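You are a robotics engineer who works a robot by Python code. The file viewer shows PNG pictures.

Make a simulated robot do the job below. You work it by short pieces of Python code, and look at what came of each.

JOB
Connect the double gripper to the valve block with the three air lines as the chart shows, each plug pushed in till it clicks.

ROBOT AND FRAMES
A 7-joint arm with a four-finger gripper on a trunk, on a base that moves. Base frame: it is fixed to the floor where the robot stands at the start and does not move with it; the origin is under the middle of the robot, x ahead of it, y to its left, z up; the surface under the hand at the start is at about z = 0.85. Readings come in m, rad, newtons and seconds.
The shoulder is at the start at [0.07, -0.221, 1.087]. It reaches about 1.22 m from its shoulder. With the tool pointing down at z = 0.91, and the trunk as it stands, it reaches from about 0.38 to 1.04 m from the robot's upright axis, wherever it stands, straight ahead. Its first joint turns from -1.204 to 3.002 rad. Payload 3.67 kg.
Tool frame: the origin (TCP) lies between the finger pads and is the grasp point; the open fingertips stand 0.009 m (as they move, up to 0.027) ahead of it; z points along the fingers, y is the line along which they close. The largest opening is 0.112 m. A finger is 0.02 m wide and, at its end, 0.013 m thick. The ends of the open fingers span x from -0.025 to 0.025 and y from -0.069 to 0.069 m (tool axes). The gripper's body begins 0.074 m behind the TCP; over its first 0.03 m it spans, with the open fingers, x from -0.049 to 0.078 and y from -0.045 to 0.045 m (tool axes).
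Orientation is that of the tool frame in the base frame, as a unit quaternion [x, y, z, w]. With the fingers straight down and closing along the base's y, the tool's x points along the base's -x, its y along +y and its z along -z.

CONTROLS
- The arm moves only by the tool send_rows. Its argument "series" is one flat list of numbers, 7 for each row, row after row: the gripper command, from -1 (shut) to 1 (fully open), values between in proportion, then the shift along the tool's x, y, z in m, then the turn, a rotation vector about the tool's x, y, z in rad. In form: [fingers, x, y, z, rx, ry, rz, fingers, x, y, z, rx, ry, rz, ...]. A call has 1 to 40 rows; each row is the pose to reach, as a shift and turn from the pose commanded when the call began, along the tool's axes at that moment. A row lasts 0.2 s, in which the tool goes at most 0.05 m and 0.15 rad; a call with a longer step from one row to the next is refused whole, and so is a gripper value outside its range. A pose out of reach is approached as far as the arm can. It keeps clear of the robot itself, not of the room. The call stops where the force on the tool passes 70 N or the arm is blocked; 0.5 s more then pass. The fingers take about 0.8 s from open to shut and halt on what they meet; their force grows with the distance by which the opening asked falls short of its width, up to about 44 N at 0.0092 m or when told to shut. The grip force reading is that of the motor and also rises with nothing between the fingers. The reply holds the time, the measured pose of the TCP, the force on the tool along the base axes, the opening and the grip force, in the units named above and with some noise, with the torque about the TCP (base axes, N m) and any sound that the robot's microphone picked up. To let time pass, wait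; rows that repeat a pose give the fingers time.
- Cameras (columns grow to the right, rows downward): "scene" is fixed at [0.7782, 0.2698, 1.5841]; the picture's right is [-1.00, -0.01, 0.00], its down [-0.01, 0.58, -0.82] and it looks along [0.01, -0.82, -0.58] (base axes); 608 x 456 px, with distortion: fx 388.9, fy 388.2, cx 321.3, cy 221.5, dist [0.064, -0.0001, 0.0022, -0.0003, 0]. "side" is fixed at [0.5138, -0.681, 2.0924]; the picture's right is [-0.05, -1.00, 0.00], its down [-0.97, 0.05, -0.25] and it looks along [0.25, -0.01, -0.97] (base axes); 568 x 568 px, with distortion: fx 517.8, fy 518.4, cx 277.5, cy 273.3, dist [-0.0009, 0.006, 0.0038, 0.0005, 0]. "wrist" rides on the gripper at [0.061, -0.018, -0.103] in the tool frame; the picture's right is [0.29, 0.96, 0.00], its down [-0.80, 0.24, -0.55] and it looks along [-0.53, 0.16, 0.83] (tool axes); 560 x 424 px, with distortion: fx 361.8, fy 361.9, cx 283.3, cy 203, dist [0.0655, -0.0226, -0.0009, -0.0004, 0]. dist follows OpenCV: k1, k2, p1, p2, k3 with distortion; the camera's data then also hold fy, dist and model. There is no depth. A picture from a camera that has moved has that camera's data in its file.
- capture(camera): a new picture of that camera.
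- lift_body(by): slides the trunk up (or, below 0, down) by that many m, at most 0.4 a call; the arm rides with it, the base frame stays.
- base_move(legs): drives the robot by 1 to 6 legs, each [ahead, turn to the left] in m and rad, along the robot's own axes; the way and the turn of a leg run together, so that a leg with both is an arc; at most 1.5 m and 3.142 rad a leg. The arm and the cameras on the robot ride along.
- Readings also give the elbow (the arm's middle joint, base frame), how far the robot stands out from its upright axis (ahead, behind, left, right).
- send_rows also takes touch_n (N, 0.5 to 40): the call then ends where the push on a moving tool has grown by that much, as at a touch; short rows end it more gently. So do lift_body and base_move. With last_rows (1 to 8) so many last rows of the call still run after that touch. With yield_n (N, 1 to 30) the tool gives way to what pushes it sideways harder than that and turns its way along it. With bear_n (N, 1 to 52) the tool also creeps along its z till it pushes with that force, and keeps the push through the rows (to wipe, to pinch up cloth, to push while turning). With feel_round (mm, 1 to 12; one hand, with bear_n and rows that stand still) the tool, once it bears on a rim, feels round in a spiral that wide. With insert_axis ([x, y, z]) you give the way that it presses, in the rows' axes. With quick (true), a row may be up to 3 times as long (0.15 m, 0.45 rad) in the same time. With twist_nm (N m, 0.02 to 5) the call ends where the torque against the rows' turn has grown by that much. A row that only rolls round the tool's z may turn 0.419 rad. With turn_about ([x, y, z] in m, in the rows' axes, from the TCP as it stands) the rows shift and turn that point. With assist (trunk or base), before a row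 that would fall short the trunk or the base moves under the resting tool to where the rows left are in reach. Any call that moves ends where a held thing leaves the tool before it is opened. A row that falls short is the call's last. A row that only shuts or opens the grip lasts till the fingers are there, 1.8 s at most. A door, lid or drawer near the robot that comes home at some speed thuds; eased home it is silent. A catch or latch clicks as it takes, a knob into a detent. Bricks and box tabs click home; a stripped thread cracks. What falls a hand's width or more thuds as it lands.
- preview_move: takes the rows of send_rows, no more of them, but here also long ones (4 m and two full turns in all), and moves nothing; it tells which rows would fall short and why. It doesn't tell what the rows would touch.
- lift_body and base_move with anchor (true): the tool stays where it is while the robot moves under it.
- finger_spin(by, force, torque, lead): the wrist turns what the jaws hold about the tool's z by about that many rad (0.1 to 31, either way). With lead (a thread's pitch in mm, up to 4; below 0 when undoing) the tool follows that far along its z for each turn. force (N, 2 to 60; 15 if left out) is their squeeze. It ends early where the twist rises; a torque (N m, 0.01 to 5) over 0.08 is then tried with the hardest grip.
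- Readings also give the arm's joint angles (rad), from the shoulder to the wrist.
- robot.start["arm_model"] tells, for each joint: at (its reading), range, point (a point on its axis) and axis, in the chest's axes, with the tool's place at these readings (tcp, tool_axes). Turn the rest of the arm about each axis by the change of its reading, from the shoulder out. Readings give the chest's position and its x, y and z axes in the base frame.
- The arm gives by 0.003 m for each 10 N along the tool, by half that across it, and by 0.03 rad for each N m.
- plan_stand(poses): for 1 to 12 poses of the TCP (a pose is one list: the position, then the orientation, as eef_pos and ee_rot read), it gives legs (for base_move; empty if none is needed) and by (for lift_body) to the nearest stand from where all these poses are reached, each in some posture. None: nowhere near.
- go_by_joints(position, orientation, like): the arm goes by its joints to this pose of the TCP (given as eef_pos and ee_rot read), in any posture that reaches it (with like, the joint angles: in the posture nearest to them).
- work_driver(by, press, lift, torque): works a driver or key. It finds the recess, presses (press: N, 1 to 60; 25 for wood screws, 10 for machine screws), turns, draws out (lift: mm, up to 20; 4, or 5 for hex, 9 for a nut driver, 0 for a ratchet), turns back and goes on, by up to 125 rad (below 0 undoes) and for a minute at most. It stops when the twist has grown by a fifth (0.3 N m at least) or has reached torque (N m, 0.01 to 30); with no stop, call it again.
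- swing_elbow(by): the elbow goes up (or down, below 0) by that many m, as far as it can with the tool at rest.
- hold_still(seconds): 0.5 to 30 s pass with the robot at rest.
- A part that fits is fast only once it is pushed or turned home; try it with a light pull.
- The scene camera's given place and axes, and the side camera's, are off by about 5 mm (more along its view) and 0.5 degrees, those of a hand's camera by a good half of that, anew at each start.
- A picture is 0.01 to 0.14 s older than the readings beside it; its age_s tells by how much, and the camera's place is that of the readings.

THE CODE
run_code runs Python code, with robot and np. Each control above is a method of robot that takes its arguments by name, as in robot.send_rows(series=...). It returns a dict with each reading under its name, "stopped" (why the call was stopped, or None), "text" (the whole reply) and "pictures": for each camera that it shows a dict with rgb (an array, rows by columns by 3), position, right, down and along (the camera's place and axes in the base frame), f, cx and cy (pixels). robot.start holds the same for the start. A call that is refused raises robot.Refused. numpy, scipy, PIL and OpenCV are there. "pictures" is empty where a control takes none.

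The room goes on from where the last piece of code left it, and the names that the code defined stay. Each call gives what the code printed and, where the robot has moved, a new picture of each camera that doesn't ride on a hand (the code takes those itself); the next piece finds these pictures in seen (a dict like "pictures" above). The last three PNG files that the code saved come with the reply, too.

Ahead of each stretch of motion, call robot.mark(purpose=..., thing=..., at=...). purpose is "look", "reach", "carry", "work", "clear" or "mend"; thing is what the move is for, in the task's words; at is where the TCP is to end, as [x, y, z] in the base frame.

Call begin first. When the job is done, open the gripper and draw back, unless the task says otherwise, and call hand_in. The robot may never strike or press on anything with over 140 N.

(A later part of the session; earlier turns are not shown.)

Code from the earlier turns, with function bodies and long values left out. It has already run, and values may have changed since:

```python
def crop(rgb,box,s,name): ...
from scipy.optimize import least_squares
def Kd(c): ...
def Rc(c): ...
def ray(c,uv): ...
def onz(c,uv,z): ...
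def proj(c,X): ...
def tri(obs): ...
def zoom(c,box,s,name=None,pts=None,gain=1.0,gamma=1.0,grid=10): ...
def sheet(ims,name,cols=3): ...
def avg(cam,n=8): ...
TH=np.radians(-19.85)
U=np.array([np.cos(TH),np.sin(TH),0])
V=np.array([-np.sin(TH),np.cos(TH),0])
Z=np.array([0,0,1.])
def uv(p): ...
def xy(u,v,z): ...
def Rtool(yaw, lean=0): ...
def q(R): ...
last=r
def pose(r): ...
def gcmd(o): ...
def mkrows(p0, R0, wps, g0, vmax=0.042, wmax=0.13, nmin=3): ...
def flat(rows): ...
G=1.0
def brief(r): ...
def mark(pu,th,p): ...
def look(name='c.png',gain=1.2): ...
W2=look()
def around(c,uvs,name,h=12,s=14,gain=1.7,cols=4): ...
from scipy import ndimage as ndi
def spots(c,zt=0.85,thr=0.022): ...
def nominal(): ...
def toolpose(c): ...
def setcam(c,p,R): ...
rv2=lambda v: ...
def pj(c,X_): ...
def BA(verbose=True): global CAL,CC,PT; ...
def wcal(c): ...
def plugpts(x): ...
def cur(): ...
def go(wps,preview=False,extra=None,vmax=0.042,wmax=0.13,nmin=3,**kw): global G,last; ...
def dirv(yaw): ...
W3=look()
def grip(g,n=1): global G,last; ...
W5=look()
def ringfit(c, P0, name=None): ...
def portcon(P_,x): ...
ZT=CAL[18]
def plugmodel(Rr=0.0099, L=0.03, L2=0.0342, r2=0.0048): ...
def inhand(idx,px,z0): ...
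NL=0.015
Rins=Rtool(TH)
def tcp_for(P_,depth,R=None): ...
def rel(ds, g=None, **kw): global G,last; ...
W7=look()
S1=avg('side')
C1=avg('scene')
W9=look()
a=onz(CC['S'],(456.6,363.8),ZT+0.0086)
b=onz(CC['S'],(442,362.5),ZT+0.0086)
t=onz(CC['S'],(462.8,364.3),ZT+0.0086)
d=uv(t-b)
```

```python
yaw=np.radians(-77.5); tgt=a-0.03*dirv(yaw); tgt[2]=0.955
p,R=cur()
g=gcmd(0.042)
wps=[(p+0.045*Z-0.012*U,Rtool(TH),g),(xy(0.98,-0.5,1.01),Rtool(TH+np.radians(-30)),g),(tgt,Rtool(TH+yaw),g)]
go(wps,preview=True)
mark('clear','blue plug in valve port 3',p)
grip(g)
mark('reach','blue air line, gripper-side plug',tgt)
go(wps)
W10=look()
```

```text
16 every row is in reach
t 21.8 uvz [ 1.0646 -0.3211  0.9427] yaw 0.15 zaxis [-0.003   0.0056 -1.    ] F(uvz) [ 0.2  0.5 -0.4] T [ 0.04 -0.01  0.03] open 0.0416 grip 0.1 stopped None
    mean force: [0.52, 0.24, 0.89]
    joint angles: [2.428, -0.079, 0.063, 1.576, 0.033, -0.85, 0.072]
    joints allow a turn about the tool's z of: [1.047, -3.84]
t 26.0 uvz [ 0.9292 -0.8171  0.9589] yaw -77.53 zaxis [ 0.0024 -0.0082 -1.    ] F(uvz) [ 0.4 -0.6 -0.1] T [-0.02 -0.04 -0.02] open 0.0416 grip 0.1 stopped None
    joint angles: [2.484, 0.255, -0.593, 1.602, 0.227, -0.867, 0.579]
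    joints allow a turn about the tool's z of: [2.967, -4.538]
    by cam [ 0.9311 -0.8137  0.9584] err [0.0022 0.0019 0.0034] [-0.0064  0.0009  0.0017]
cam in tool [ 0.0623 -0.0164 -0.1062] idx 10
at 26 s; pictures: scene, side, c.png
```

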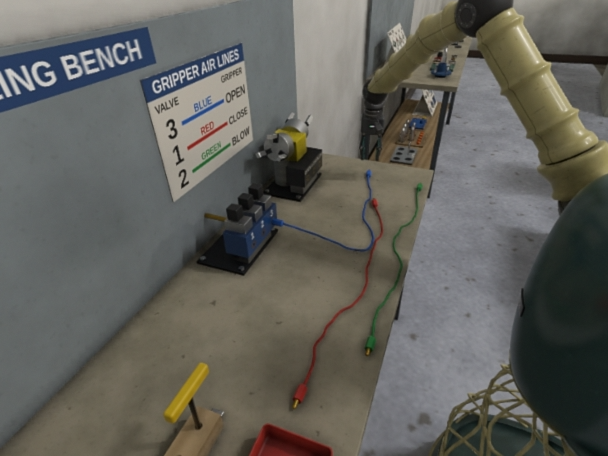

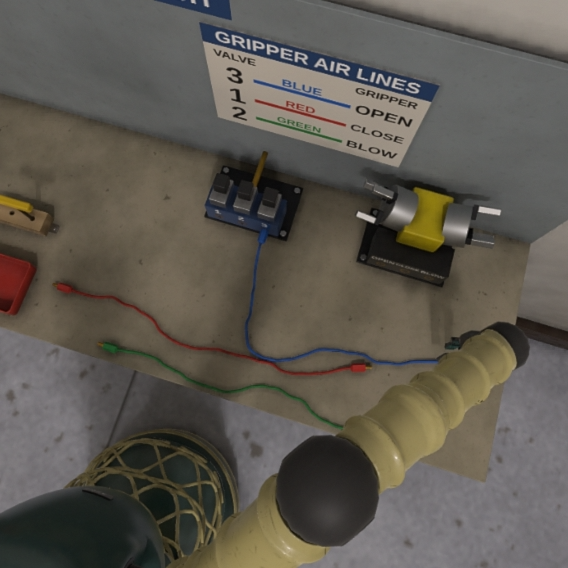

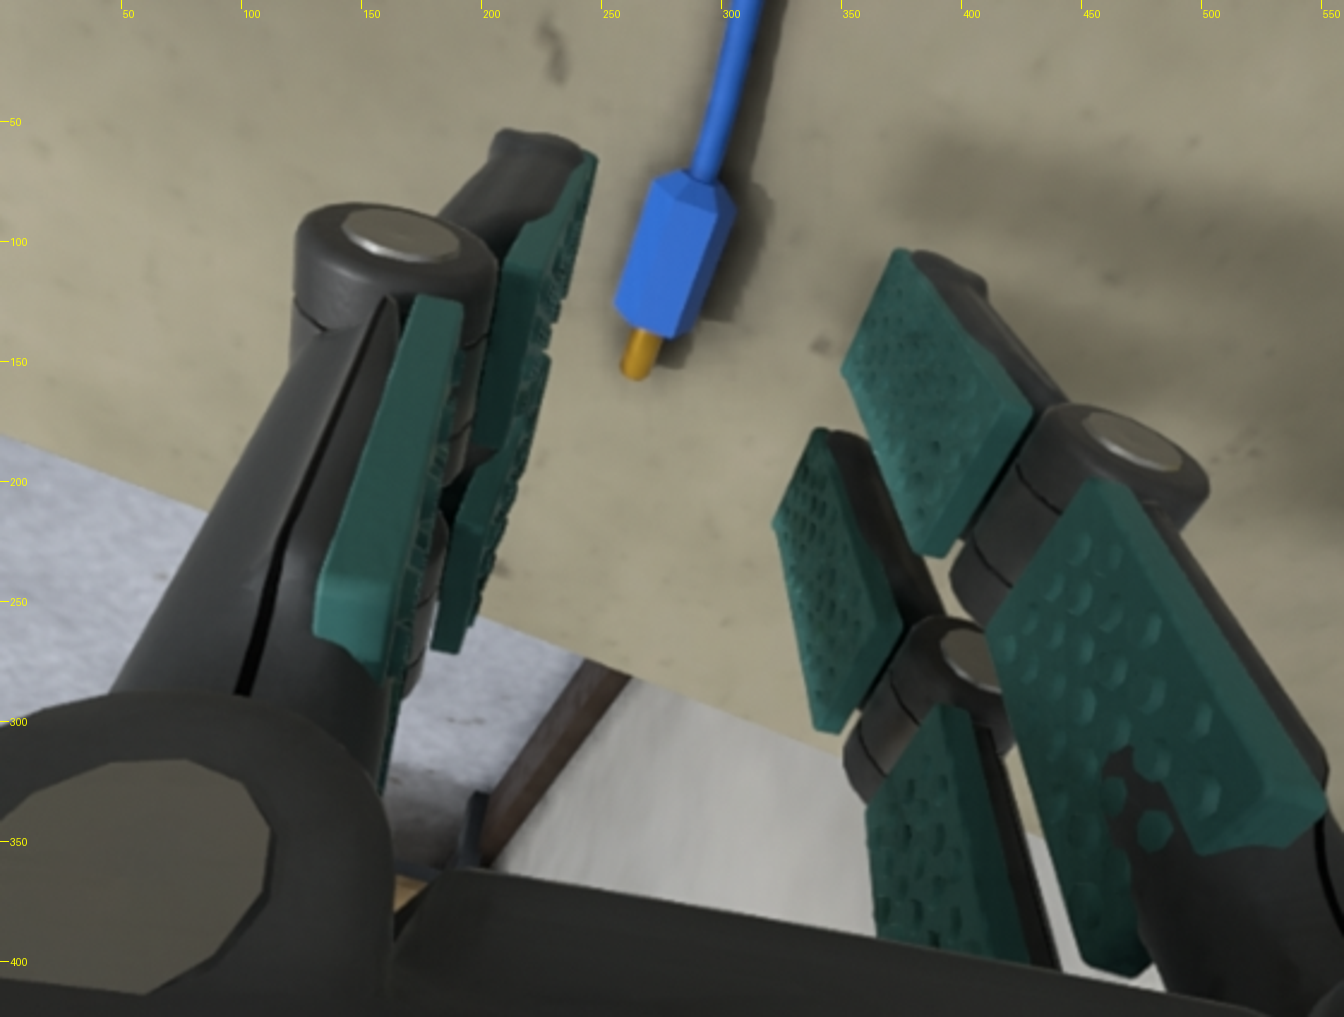

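```python
from scipy.spatial import ConvexHull
def score(c,col):
    rgb=np.asarray(c['rgb'],float); r,g,b=rgb[...,0],rgb[...,1],rgb[...,2]; s=rgb.sum(2)+20
    return {'b':(b-np.maximum(r,g)),'r':(r-np.maximum(g,b)-0.8*np.abs(g-b)),'g':(g-np.maximum(r,b))}[col]
HEX=np.array([[s_,r_*np.cos(a),r_*np.sin(a)] for s_,r_ in[(0,0.0099),(0.030,0.0099),(0.0342,0.0048)] for a in np.arange(6)*np.pi/3])
def fitplug(c,col,p0,R0,sig,name=None,rng=(14,8,5,4,3,3),skip=None):
    # p0,R0: prior pose of the plug's face; sig: sigmas of shift and turn in the plug's axes
    f=score(c,col); x=np.zeros(6); sig=np.array(sig)
    W=lambda x:(HEX@rv2(x[3:]).T+x[:3])@R0.T+p0
    for L in rng:
        px=pj(c,W(x)); h=ConvexHull(px).vertices; cen=px.mean(0); E=[]
        for i,j in zip(h,np.roll(h,-1)):
            if i>=12 and j>=12: continue
            e=px[j]-px[i]; n=np.array([e[1],-e[0]])/np.linalg.norm(e); n*=np.sign(n@(px[i]-cen)); m=int(np.linalg.norm(e)/2)
            for t in (np.arange(m)+0.5)/max(m,1):
                if min(t,1-t)*np.linalg.norm(e)<2: continue
                p_=px[i]+t*e
                if skip is not None and skip(p_): continue
                ss=np.arange(-L-2,L+2.01,0.25); q_=p_+ss[:,None]*n; v_=ndi.map_coordinates(f,[q_[:,1],q_[:,0]],order=1)
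                d=-ndi.gaussian_filter1d(v_,2,order=1); k=8+np.argmax(d[8:-8])
                if v_[k-8]-v_[k+8]<12 or v_[k+8]>0.45*v_[k-8]: continue
                w_=np.clip(d[k-6:k+7]-0.3*d[k],0,None); E.append((i,j,t,*n,*(p_+n*(w_@ss[k-6:k+7])/w_.sum())))
        E=np.array(E); I=E[:,0].astype(int);J=E[:,1].astype(int)
        def res(x):
            px=pj(c,W(x)); m=px[I]+E[:,2:3]*(px[J]-px[I]); return np.concatenate([((m-E[:,5:7])*E[:,3:5]).sum(1)/1.0,x/sig])
        s=least_squares(res,x,loss='soft_l1',f_scale=0.7,x_scale=sig); x=s.x
    p_=p0+R0@x[:3];R_=R0@rv2(x[3:])
    print('edges',len(E),'rms',np.std(s.fun[:-6]).round(2),'shift',x[:3],'turn deg',np.degrees(x[3:]).round(1))
    if name:
        px=pj(c,W(x)); lo=px.min(0)-25;hi=px.max(0)+30
        circ=np.array([p_+R_@[-NL,0.003*np.cos(a),0.003*np.sin(a)] for a in np.linspace(0,6.28,9)])
        zoom(c,(lo[0],lo[1],hi[0],hi[1]),7,name,gain=1.5,pts=np.vstack([px,pj(c,circ)]))
    return p_,R_
def ontable(cw,col,p0,yaw0,name='a.png'):
    c=wcal(cw); p0=np.array([p0[0],p0[1],ZT+0.0086]); R0=Rtool(TH+yaw0)
    m=ndi.binary_opening(score(c,col)>25,np.ones((19,19))); lab,n=ndi.label(m)
    cs=np.array(ndi.center_of_mass(m,lab,range(1,n+1)))[:,::-1]; e=pj(c,p0+R0@[0.016,0,0])[0]; cpx=cs[np.argmin(np.linalg.norm(cs-e,axis=1))]
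    p0=onz(c,cpx,ZT+0.0086)-R0@[0.016,0,0]
    p_,R_=fitplug(c,col,p0,R0,[0.01,0.01,0.003,0.1,0.02,0.3],name)
    d=uv(-R_[:,0]); yaw=np.arctan2(d[1],d[0]); print('face',uv(p_),'yaw',np.degrees(yaw),'table z',ZT+0.0086); return p_,yaw
ontable(W2,'b',xy(0.9357,0.04,0),1.54,None); ontable(W3,'b',xy(0.9357,0.04,0),1.54,None)
fp,yaw=ontable(W10,'b',a,yaw)
def held(cw,col,z0,name='b.png',x0=-0.030):
    c=dict(CC['T']); c['rgb']=cw['rgb']
    return fitplug(c,col,np.array([x0,0,z0]),np.eye(3),[0.003,0.0005,0.001,0.3,0.03,0.02],name,rng=(8,5,4,3,3),skip=lambda p:p[0]<281-(p[1]-140)*0.33 and p[1]<222)
print(held(W5,'b',0.0215))
```

```text
edges 68 rms 0.09 shift [-0.0002 -0.0006 -0.0024] turn deg [-0.3  0.2  0.3]
face [0.9361 0.0394 0.8582] yaw 87.94680365994715 table z 0.8558157507697193
edges 104 rms 0.15 shift [ 0.0006 -0.0001 -0.0011] turn deg [0.2 0.1 0.3]
face [0.9359 0.0391 0.8569] yaw 87.9305501445369 table z 0.8558157507697193
edges 69 rms 0.13 shift [-0.0003 -0.0004 -0.0022] turn deg [-0.7  0.2  2.5]
face [ 0.9349 -0.8395  0.858 ] yaw -80.00550554343776 table z 0.8558157507697193
edges 61 rms 0.41 shift [ 0.0007 -0.     -0.0003] turn deg [ 3.6 -0.3  0.5]
(array([-0.0293, -0.    ,  0.0212]), array([[ 0.9999, -0.0086, -0.0056],
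       [ 0.0082,  0.998 , -0.0629],
       [ 0.0061,  0.0629,  0.998 ]]))
at 26 s; pictures: a.png, b.png
```

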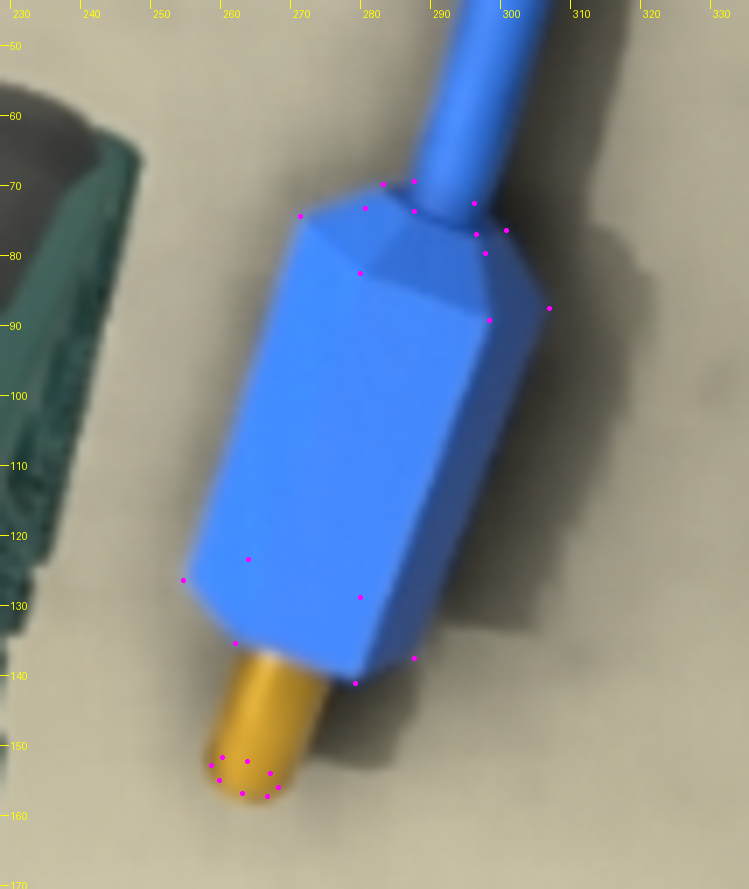

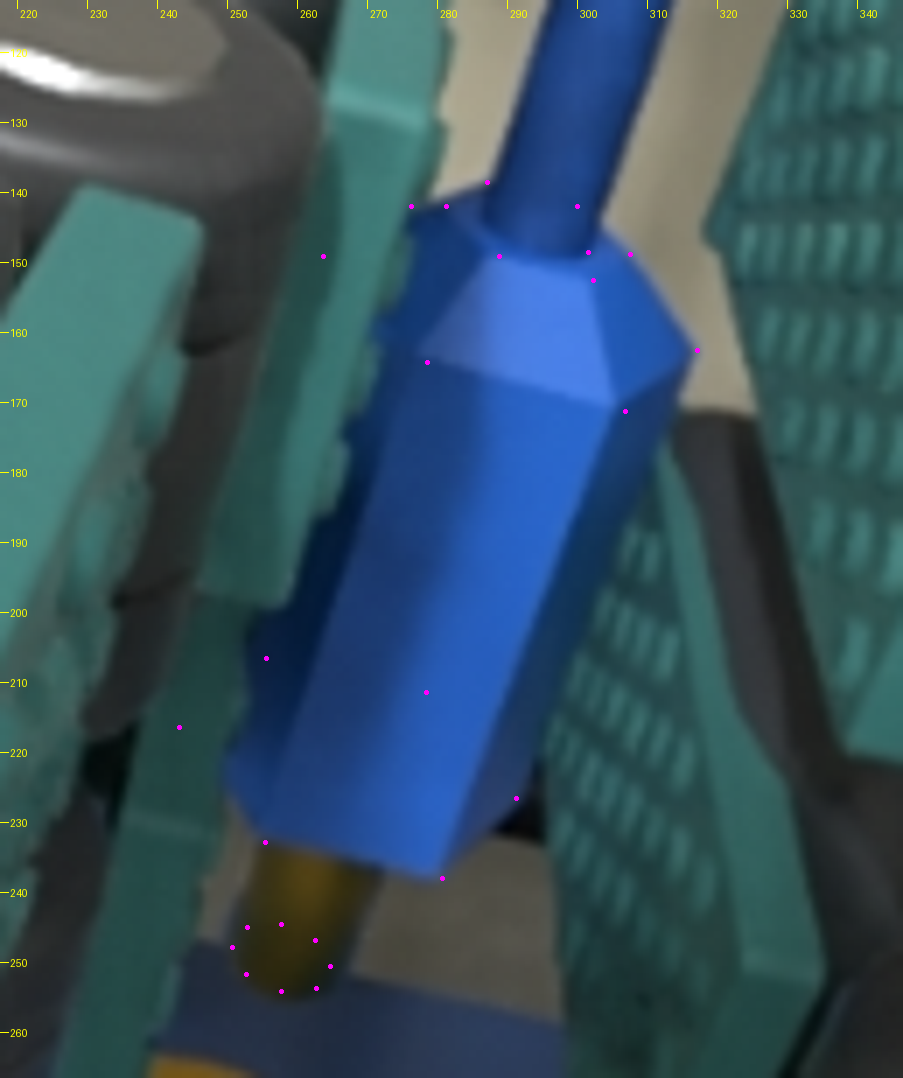

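```python
HEX*=1.009
def pick(cw,col,p0,yaw0,thing,dz=0.0):
    fp,yaw=ontable(cw,col,p0,yaw0,None)
    gp=fp-0.030*dirv(yaw); gp[2]=(fp[2]+ZT+0.0086)/2+0.0208+dz
    mark('reach',thing,gp)
    go([(gp,Rtool(TH+yaw),G)],vmax=0.025)
    cw2=avg('wrist',3); c=dict(CC['T']); c['rgb']=cw2['rgb']
    h,R_=fitplug(c,col,np.array([-0.03,0,0.021]),np.eye(3),[0.004,0.004,0.002,0.1,0.02,0.05],'a.png')
    print('plug in tool before shutting',h)
    if last['stopped'] is None and abs(h[0]+0.030)<0.003 and abs(h[1])<0.004 and h[2]<0.0235:
        grip(-1.0)
    else: print('NOT SHUT')
    return h,yaw
h0,yaw=pick(W10,'b',a,yaw,'blue air line, gripper-side plug')
W11=look(); hp,hR=held(W11,'b',h0[2]); print(hp)
```

```text
edges 69 rms 0.13 shift [-0.001   0.0005 -0.0007] turn deg [-0.4  0.2  0. ]
face [ 0.9351 -0.8401  0.8565] yaw -80.01732390259369 table z 0.8558157507697193
t 27.4 uvz [ 0.9277 -0.8126  0.8788] yaw -79.97 zaxis [ 0.0027  0.0007 -1.    ] F(uvz) [-1.  -1.2  0.1] T [-0.02 -0.02 -0.02] open 0.0416 grip 0.1 stopped None
    joint angles: [2.393, 0.295, -0.555, 1.625, 0.265, -0.754, 0.599]
    joints allow a turn about the tool's z of: [2.967, -4.538]
    by cam [ 0.9309 -0.8101  0.8773] err [0.001  0.0005 0.0003] [ 0.0015 -0.0017  0.0015]
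edges 103 rms 0.31 shift [-0.0005  0.0001 -0.0002] turn deg [-0.3 -0.1  0.1]
plug in tool before shutting [-0.0305  0.0001  0.0208]
t 28.1 uvz [ 0.9277 -0.8128  0.8783] yaw -79.97 zaxis [ 0.0027  0.0007 -1.    ] F(uvz) [-0.7 -0.4  1. ] T [-0.03  0.01  0.02] open 0.0191 grip 43.7 stopped None
    mean force: [-0.17, -0.04, 0.15]
    joint angles: [2.391, 0.297, -0.555, 1.623, 0.265, -0.754, 0.599]
    joints allow a turn about the tool's z of: [2.967, -4.538]
cam in tool [ 0.0614 -0.0153 -0.1052] idx 11
edges 46 rms 0.83 shift [-0.0001  0.0001 -0.0002] turn deg [0.9 0.  0.5]
[-0.0301  0.0001  0.0207]
at 28 s; pictures: scene, side, a.png, c.png, b.png
```

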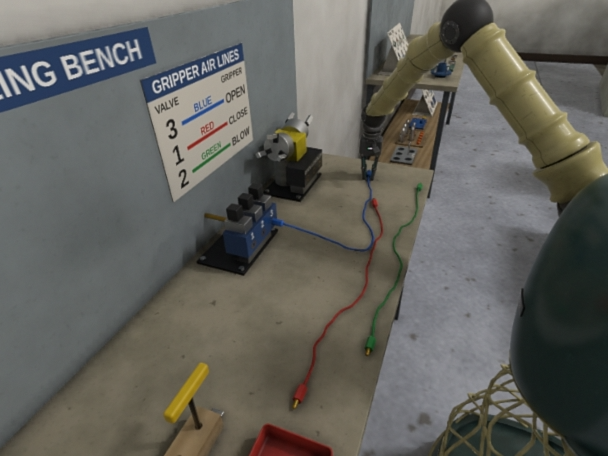

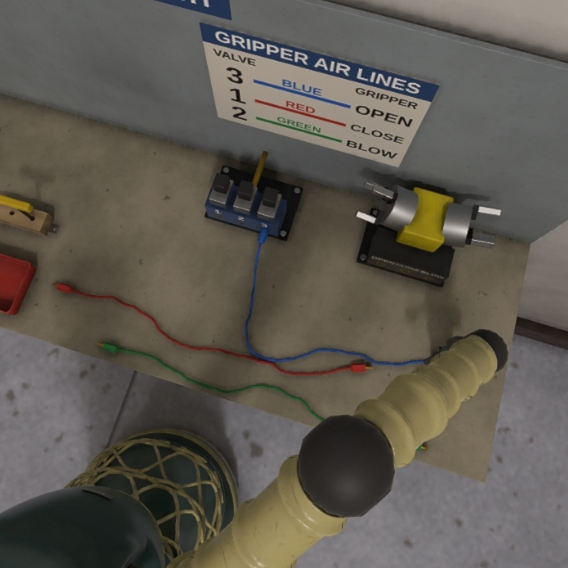

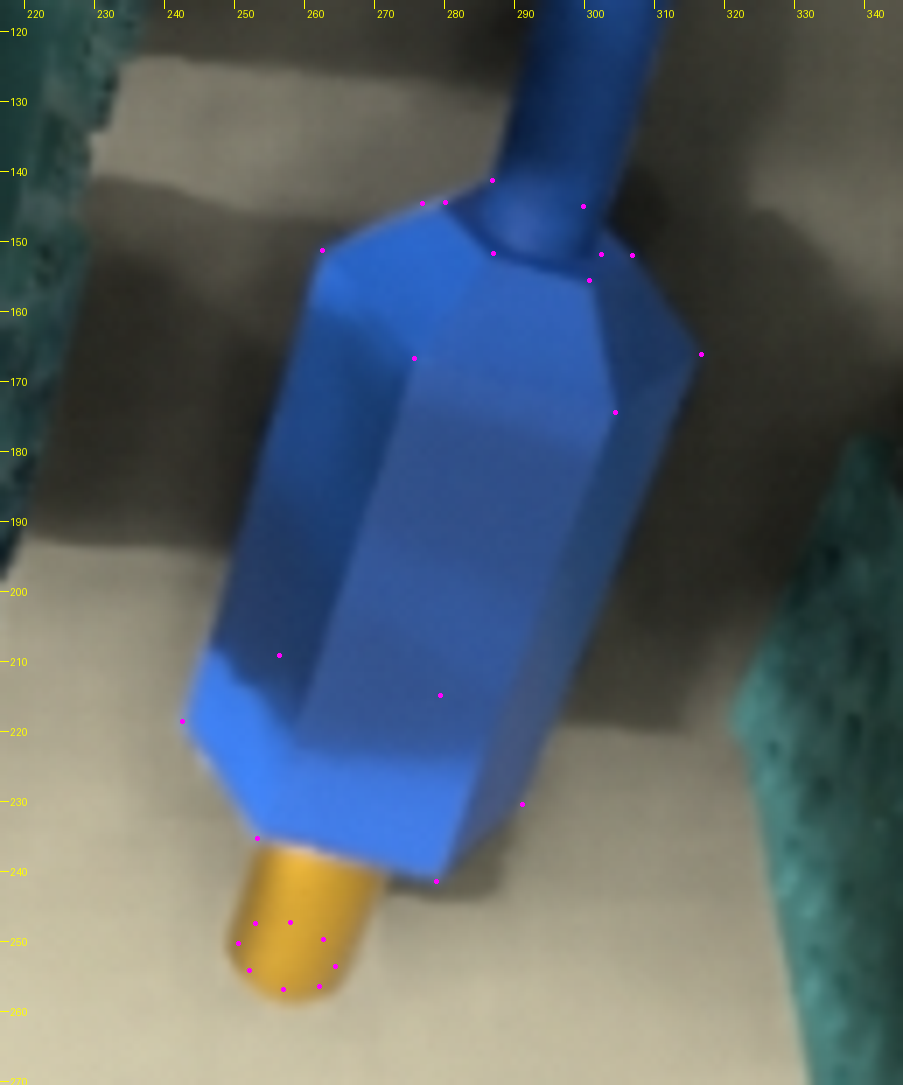

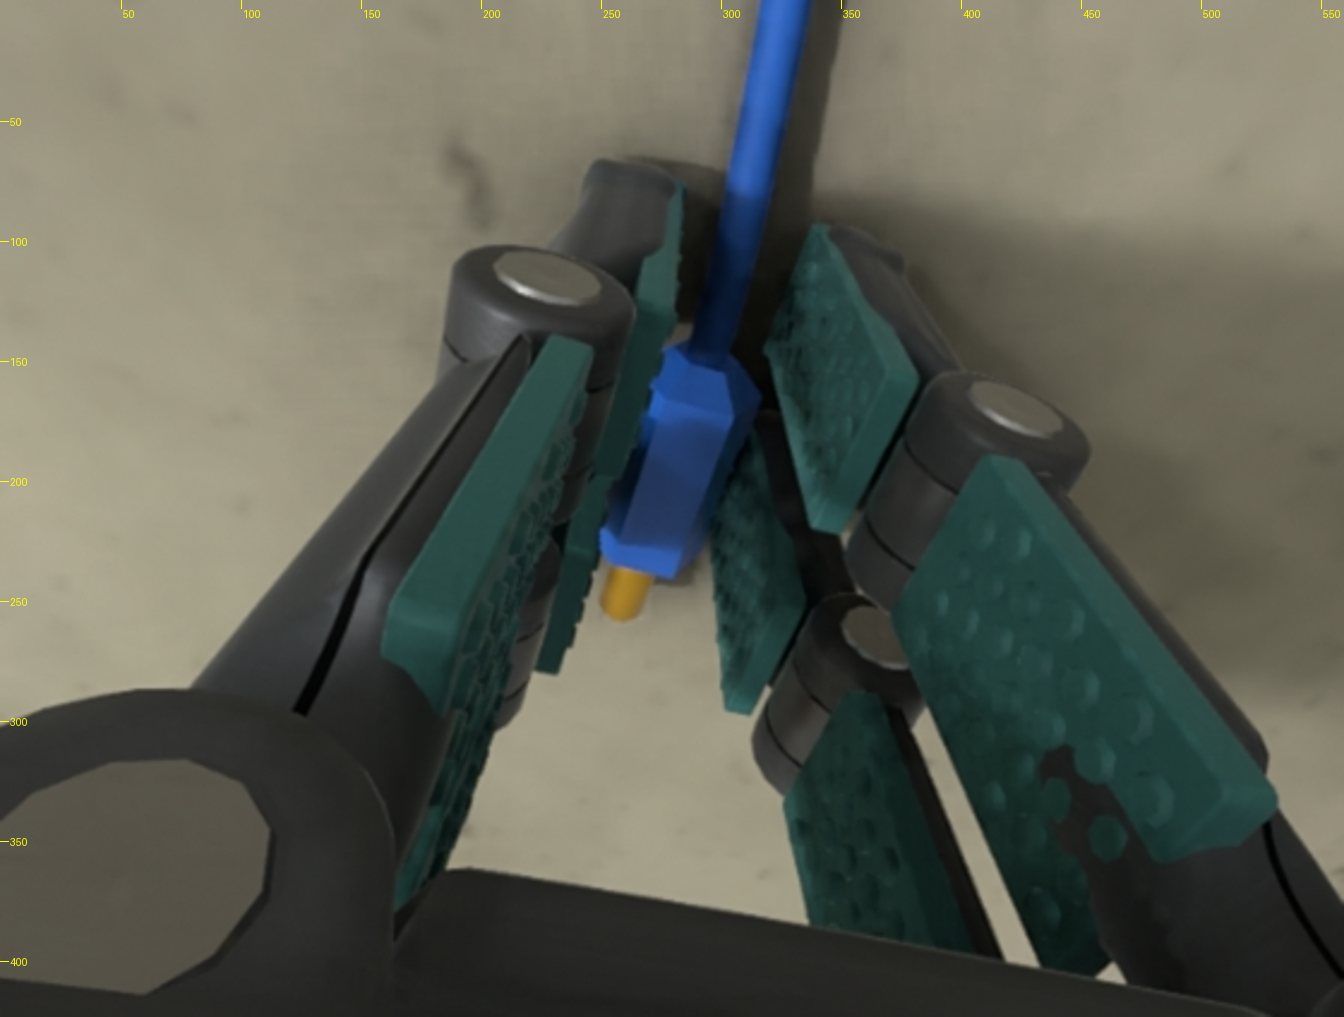

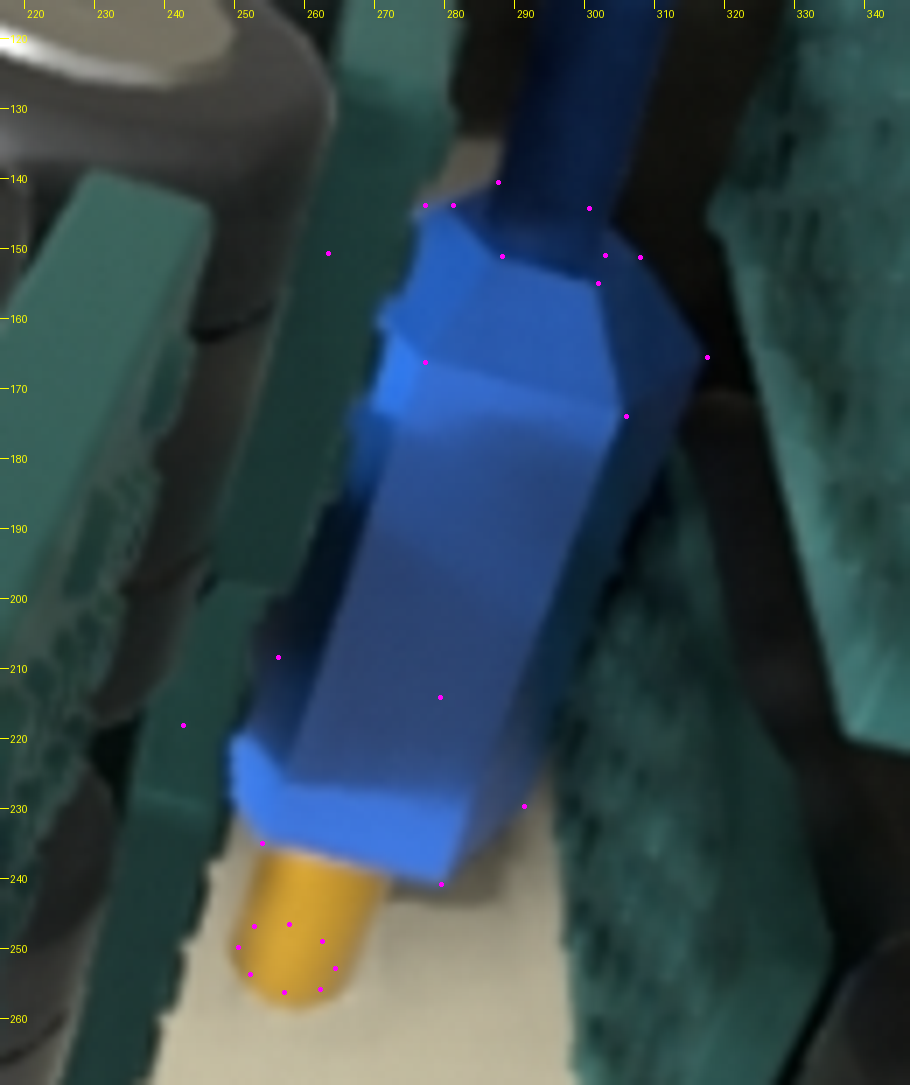

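```python
def measure(col,port,z0):
    global hp,hR
    cw=look(); hp,hR=held(cw,col,z0,None); c=wcal(cw)
    px,r_,P_=ringfit(c,PT[port])
    P2=c['position']+(P_-c['position'])*(0.00952/r_)
    p,R=toolpose(cw); tip=p+R@(hp+hR@[-NL,0,0])
    print('hp',hp,'tip',uv(tip),'axis',uv(R@hR@[-1,0,0]),'port on plane',uv(P_),'port by size',uv(P2))
    zoom(cw,(215,130,335,300),7,'a.png',gain=1.8,pts=np.vstack([[px],pj(CC['T'],HEX@hR.T+hp),pj(c,tip)]))
    return cw,P_,P2
pre=tcp_for(PT['pO'],-0.014)
p,R=cur()
wps=[(p+0.05*Z+0.015*U+0.008*V,Rtool(TH+np.radians(-72)),-1),(xy(1.005,-0.71,0.965),Rtool(TH+np.radians(-28)),-1),(pre,Rins,-1)]
go(wps,preview=True)
mark('carry','blue air line plug to gripper port OPEN',pre)
go(wps)
W12,P_,P2=measure('b','pO',h0[2])
```

```text
13 every row is in reach
t 31.2 uvz [ 1.0363 -0.6082  0.9438] yaw -0.43 zaxis [ 0.0003 -0.002  -1.    ] F(uvz) [ 0.3  0.2 -0.3] T [0.01 0.   0.03] open 0.0196 grip 43.9 stopped None
    joint angles: [2.461, 0.244, -0.152, 1.585, -0.124, -0.848, -0.188]
    joints allow a turn about the tool's z of: [3.84, -3.491]
    by cam [ 1.037  -0.6051  0.9421] err [-0.0015 -0.0006 -0.0018] [-0.0021  0.0004 -0.0061]
cam in tool [ 0.059  -0.0159 -0.1049] idx 12
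edges 61 rms 0.63 shift [-0.0003  0.0001 -0.    ] turn deg [ 4.6 -0.2  0.7]
ring n 56 r 0.009497559375432712 rms mm 0.029921845049165098 at [ 1.0975 -0.6022  0.9223] px [255.8633 280.0017]
hp [-0.0303  0.0001  0.0208] tip [ 1.0822 -0.6055  0.9214] axis [ 0.9998 -0.0184  0.0039] port on plane [ 1.0975 -0.6022  0.9223] port by size [ 1.0978 -0.6022  0.9221]
at 31 s; pictures: scene, side, c.png, a.png
```

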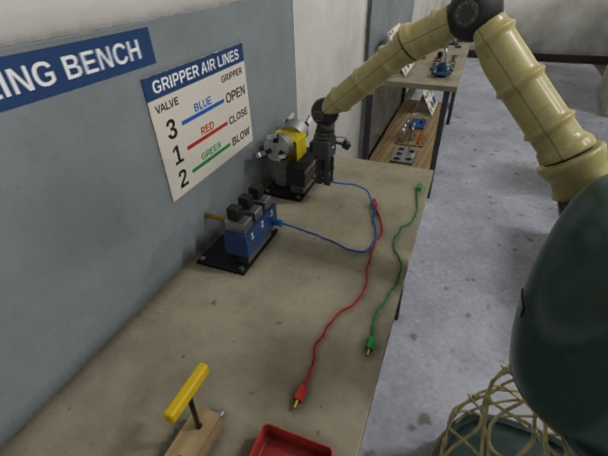

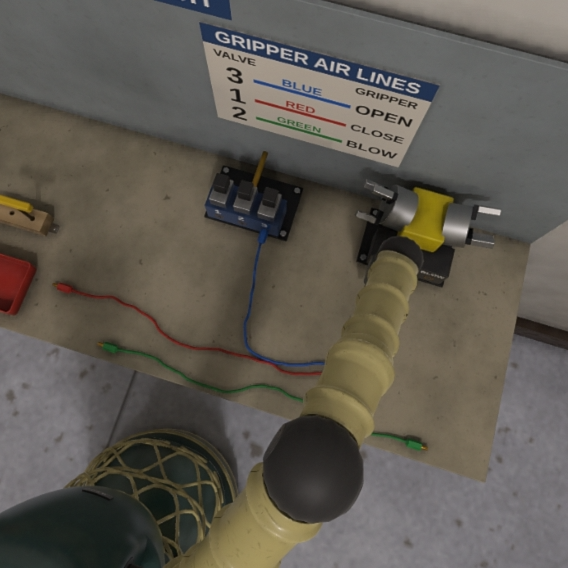

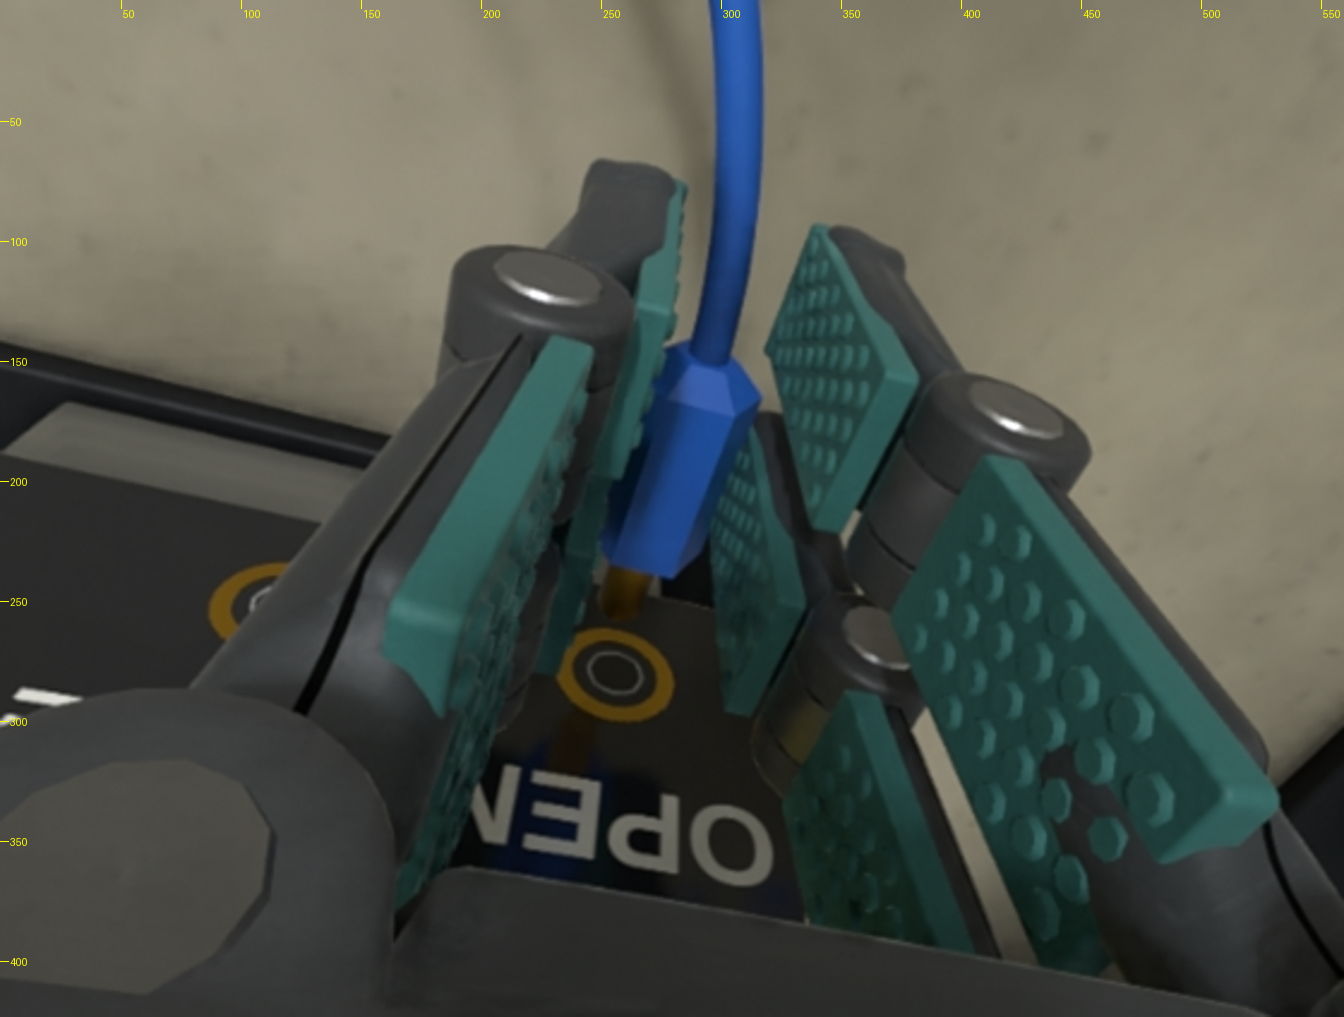

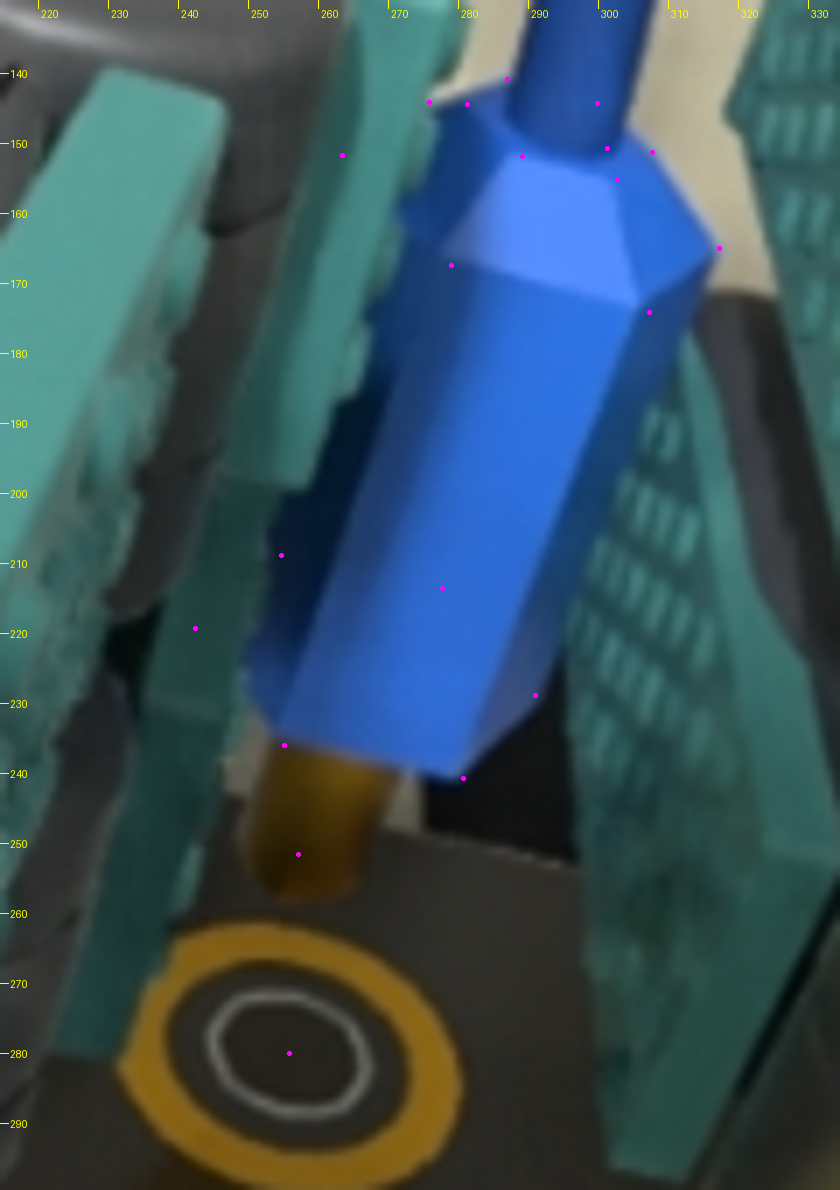

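```python
def insert(Pt,thing):
    mark('work',thing,tcp_for(Pt,NL))
    go([(tcp_for(Pt,-0.007),Rins,-1),(tcp_for(Pt,NL+0.001),Rins,-1)],vmax=0.003,touch_n=15)
    cw=avg('wrist',4); zoom(cw,(215,130,335,290),6,'a.png',gain=1.8); return cw
W13=insert((P_+P2)/2+0.0002*Z,'blue air line plug into gripper port OPEN')
```

```text
t 34.1 uvz [ 1.0635 -0.605   0.9451] yaw 0.15 zaxis [-0.0132  0.0058 -0.9999] F(uvz) [-12.9  -0.8  -3.9] T [-0.01  0.4  -0.02] open 0.0196 grip 43.7 stopped None
    joint angles: [2.412, 0.243, -0.129, 1.492, -0.115, -0.909, -0.195]
    joints allow a turn about the tool's z of: [3.84, -3.316]
    by cam [ 1.0629 -0.6028  0.9428] err [-0.0055 -0.0008 -0.0003] [ 0.0108  0.0109 -0.0004]
at 34 s; pictures: scene, side, a.png
```

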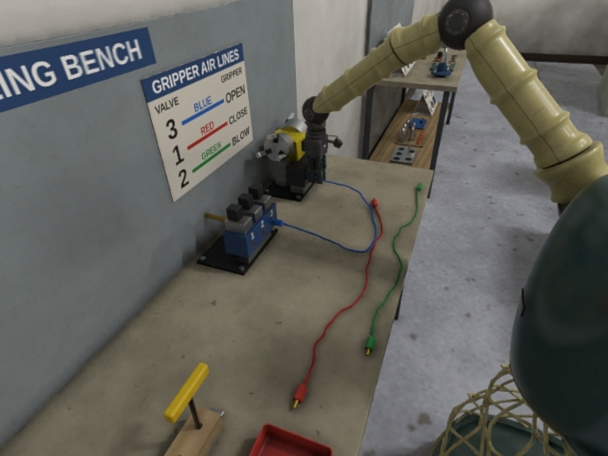

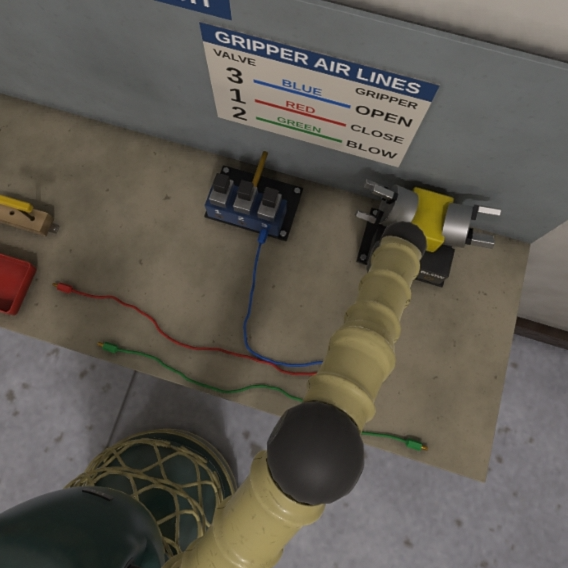

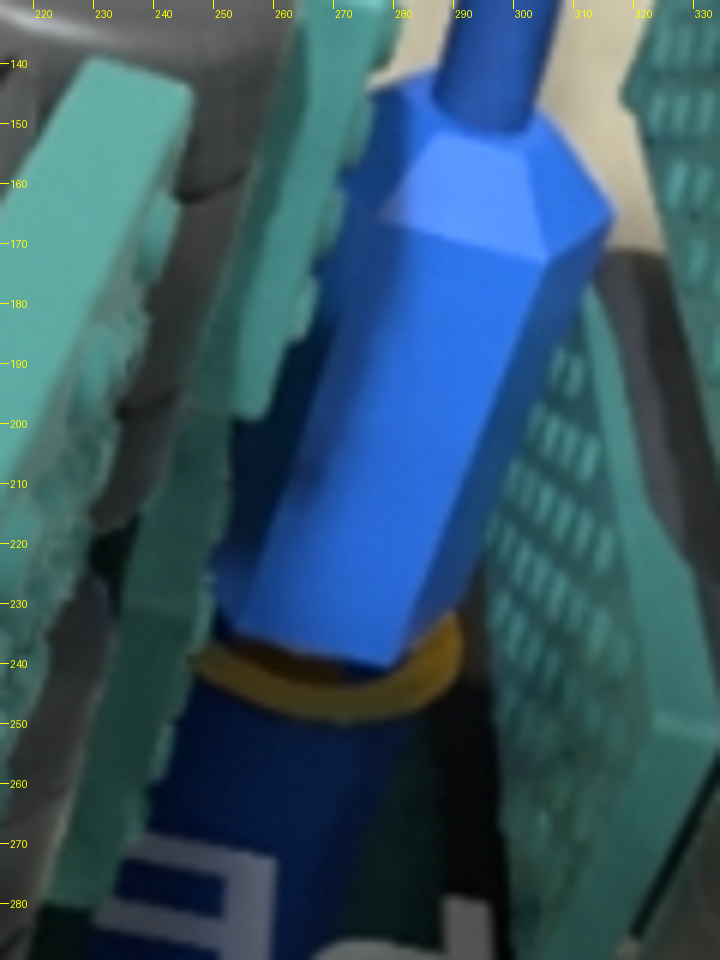

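```python
rel([(0.0015,0,-0.0004),(0.003,0,-0.0006)],touch_n=15)
W14=avg('wrist',4); zoom(W14,(215,130,335,290),6,'a.png',gain=1.8)
```

```text
t 34.8 uvz [ 1.0686 -0.6035  0.9439] yaw 0.04 zaxis [-0.0069  0.0049 -1.    ] F(uvz) [-12.2  -1.9  -2.1] T [-0.05  0.27 -0.07] open 0.0196 grip 43.2 stopped None
    joint angles: [2.407, 0.241, -0.129, 1.485, -0.113, -0.908, -0.194]
    joints allow a turn about the tool's z of: [3.84, -3.316]
    heard: snap
    by cam [ 1.0664 -0.6031  0.9428] moved [ 0.0035 -0.0003 -0.0001]
at 35 s; pictures: scene, side, a.png
```

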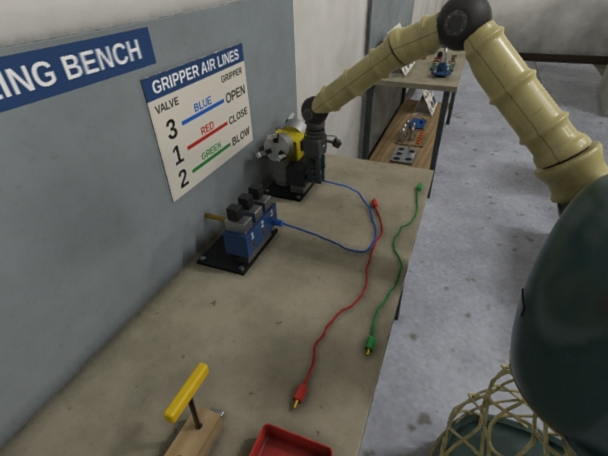

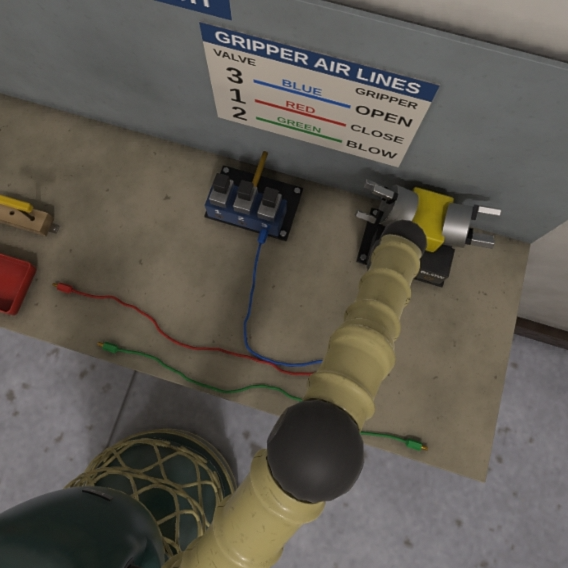

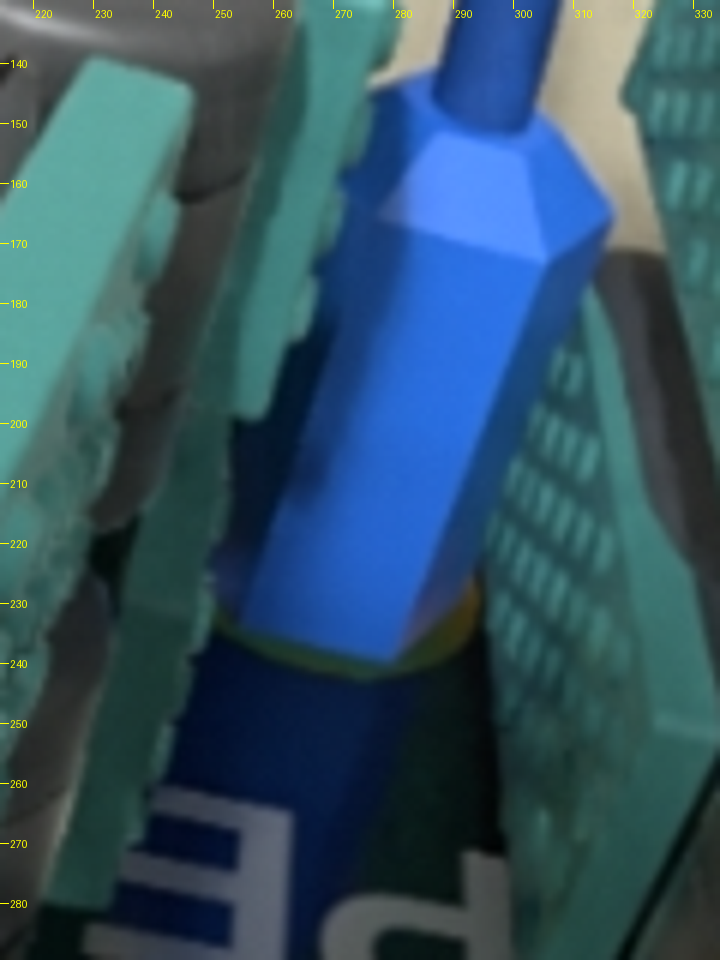

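```python
def pull(thing):
    F=-uv(last['contact_force'])[0]; d=(max(F,0)+5.5)/2600
    mark('work',thing+', light pull',cur()[0]-0.001*U)
    rel([(-d/2,0,0),(-d,0,0)])
    cw=avg('wrist',4); zoom(cw,(215,130,335,290),5,'c.png',gain=1.8); return cw
W15=pull('blue plug in gripper port OPEN')
S1=avg('side');C1=avg('scene')
sheet([zoom(S1,(40,263,90,313),12,gain=1.4),zoom(C1,(275,370,325,420),12,gain=1.4)],'a.png',2)
```

```text
t 35.6 uvz [ 1.0684 -0.6035  0.9434] yaw -0.07 zaxis [ 0.0056  0.003  -1.    ] F(uvz) [ 7.5 -3.7 -2.7] T [-0.07 -0.01 -0.14] open 0.0196 grip 43.9 stopped None
    joint angles: [2.416, 0.243, -0.131, 1.499, -0.113, -0.888, -0.192]
    joints allow a turn about the tool's z of: [3.84, -3.316]
    by cam [ 1.0664 -0.6031  0.9427] moved [-0.      0.     -0.0001]
at 36 s; pictures: scene, side, c.png, a.png
```

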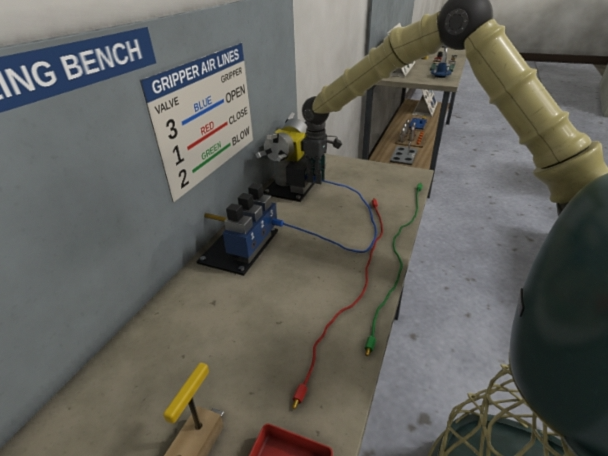

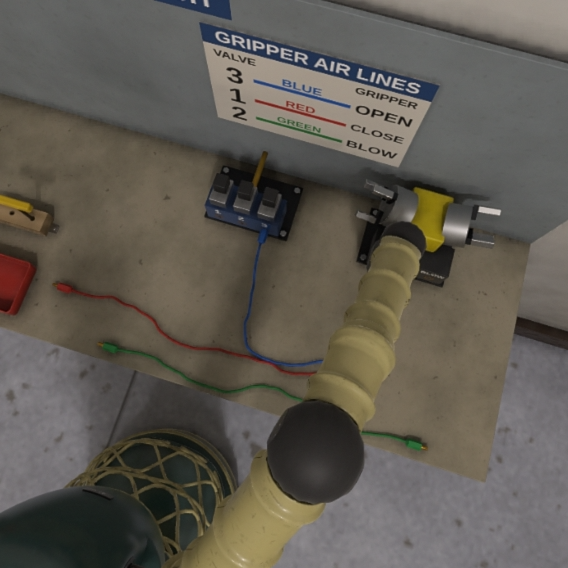

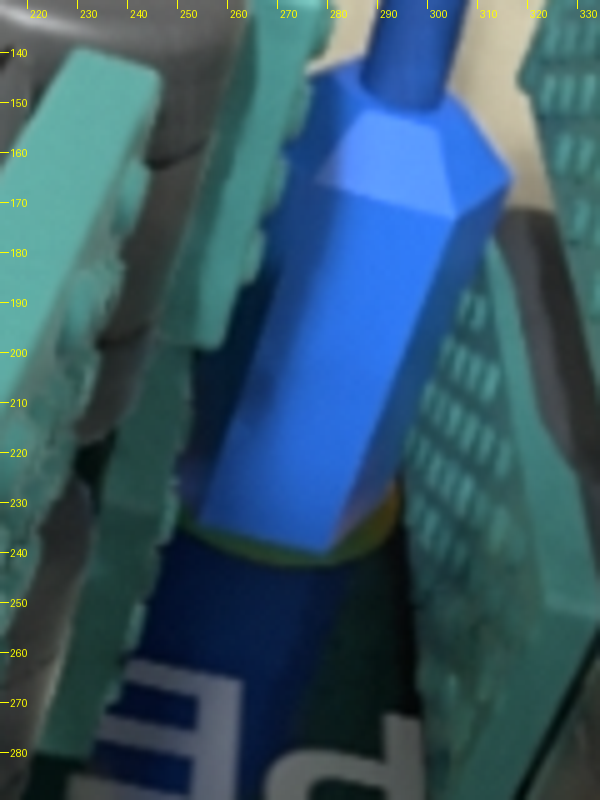

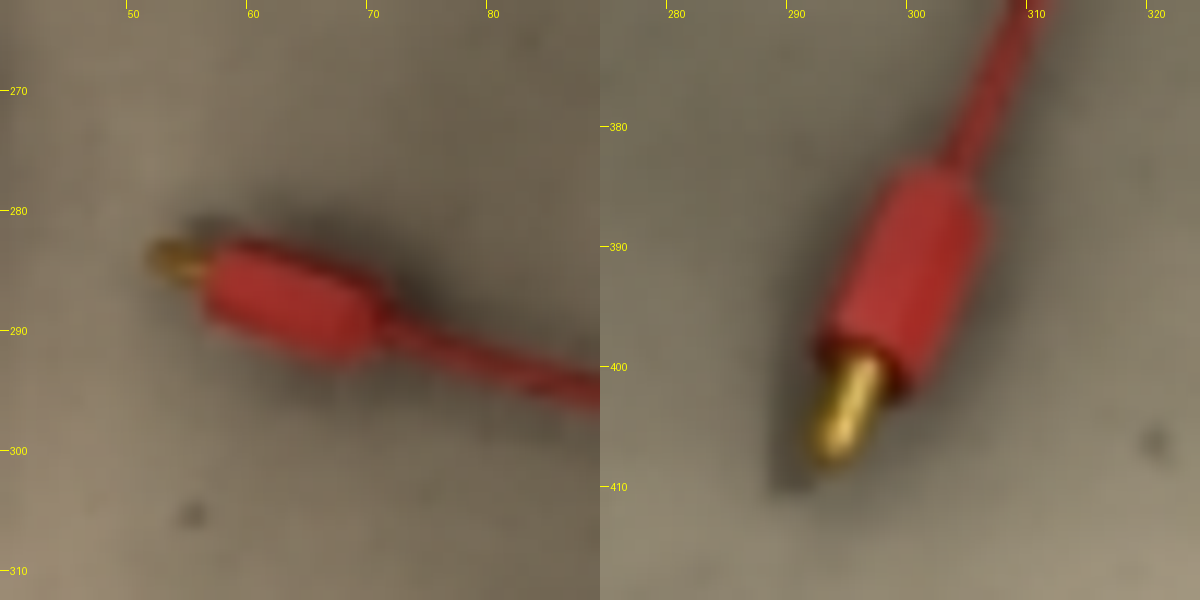

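```python
zc=ZT+0.0086
a=onz(CC['C'],(296.5,400.3),zc); d=uv(onz(CC['C'],(293.7,407.5),zc)-onz(CC['C'],(303,385),zc)); yaw=np.arctan2(d[1],d[0]); print(uv(a),np.degrees(yaw))
tgt=a-0.03*dirv(yaw); tgt[2]=0.955
p,R=cur(); g=gcmd(0.042)
wps=[(p+0.045*Z-0.012*U,Rtool(TH),g),(xy(0.96,-0.42,1.02),Rtool(TH+np.radians(24)),g),(xy(0.85,0.0,1.0),Rtool(TH+yaw*0.86),g),(tgt,Rtool(TH+yaw),g)]
rows=go(wps+[(tgt-0.079*Z,Rtool(TH+yaw),g)],preview=True)
```

```text
[0.8306 0.1279 0.8558] 90.92687921140667
23 every row is in reach
at 36 s; pictures: scene, side
```

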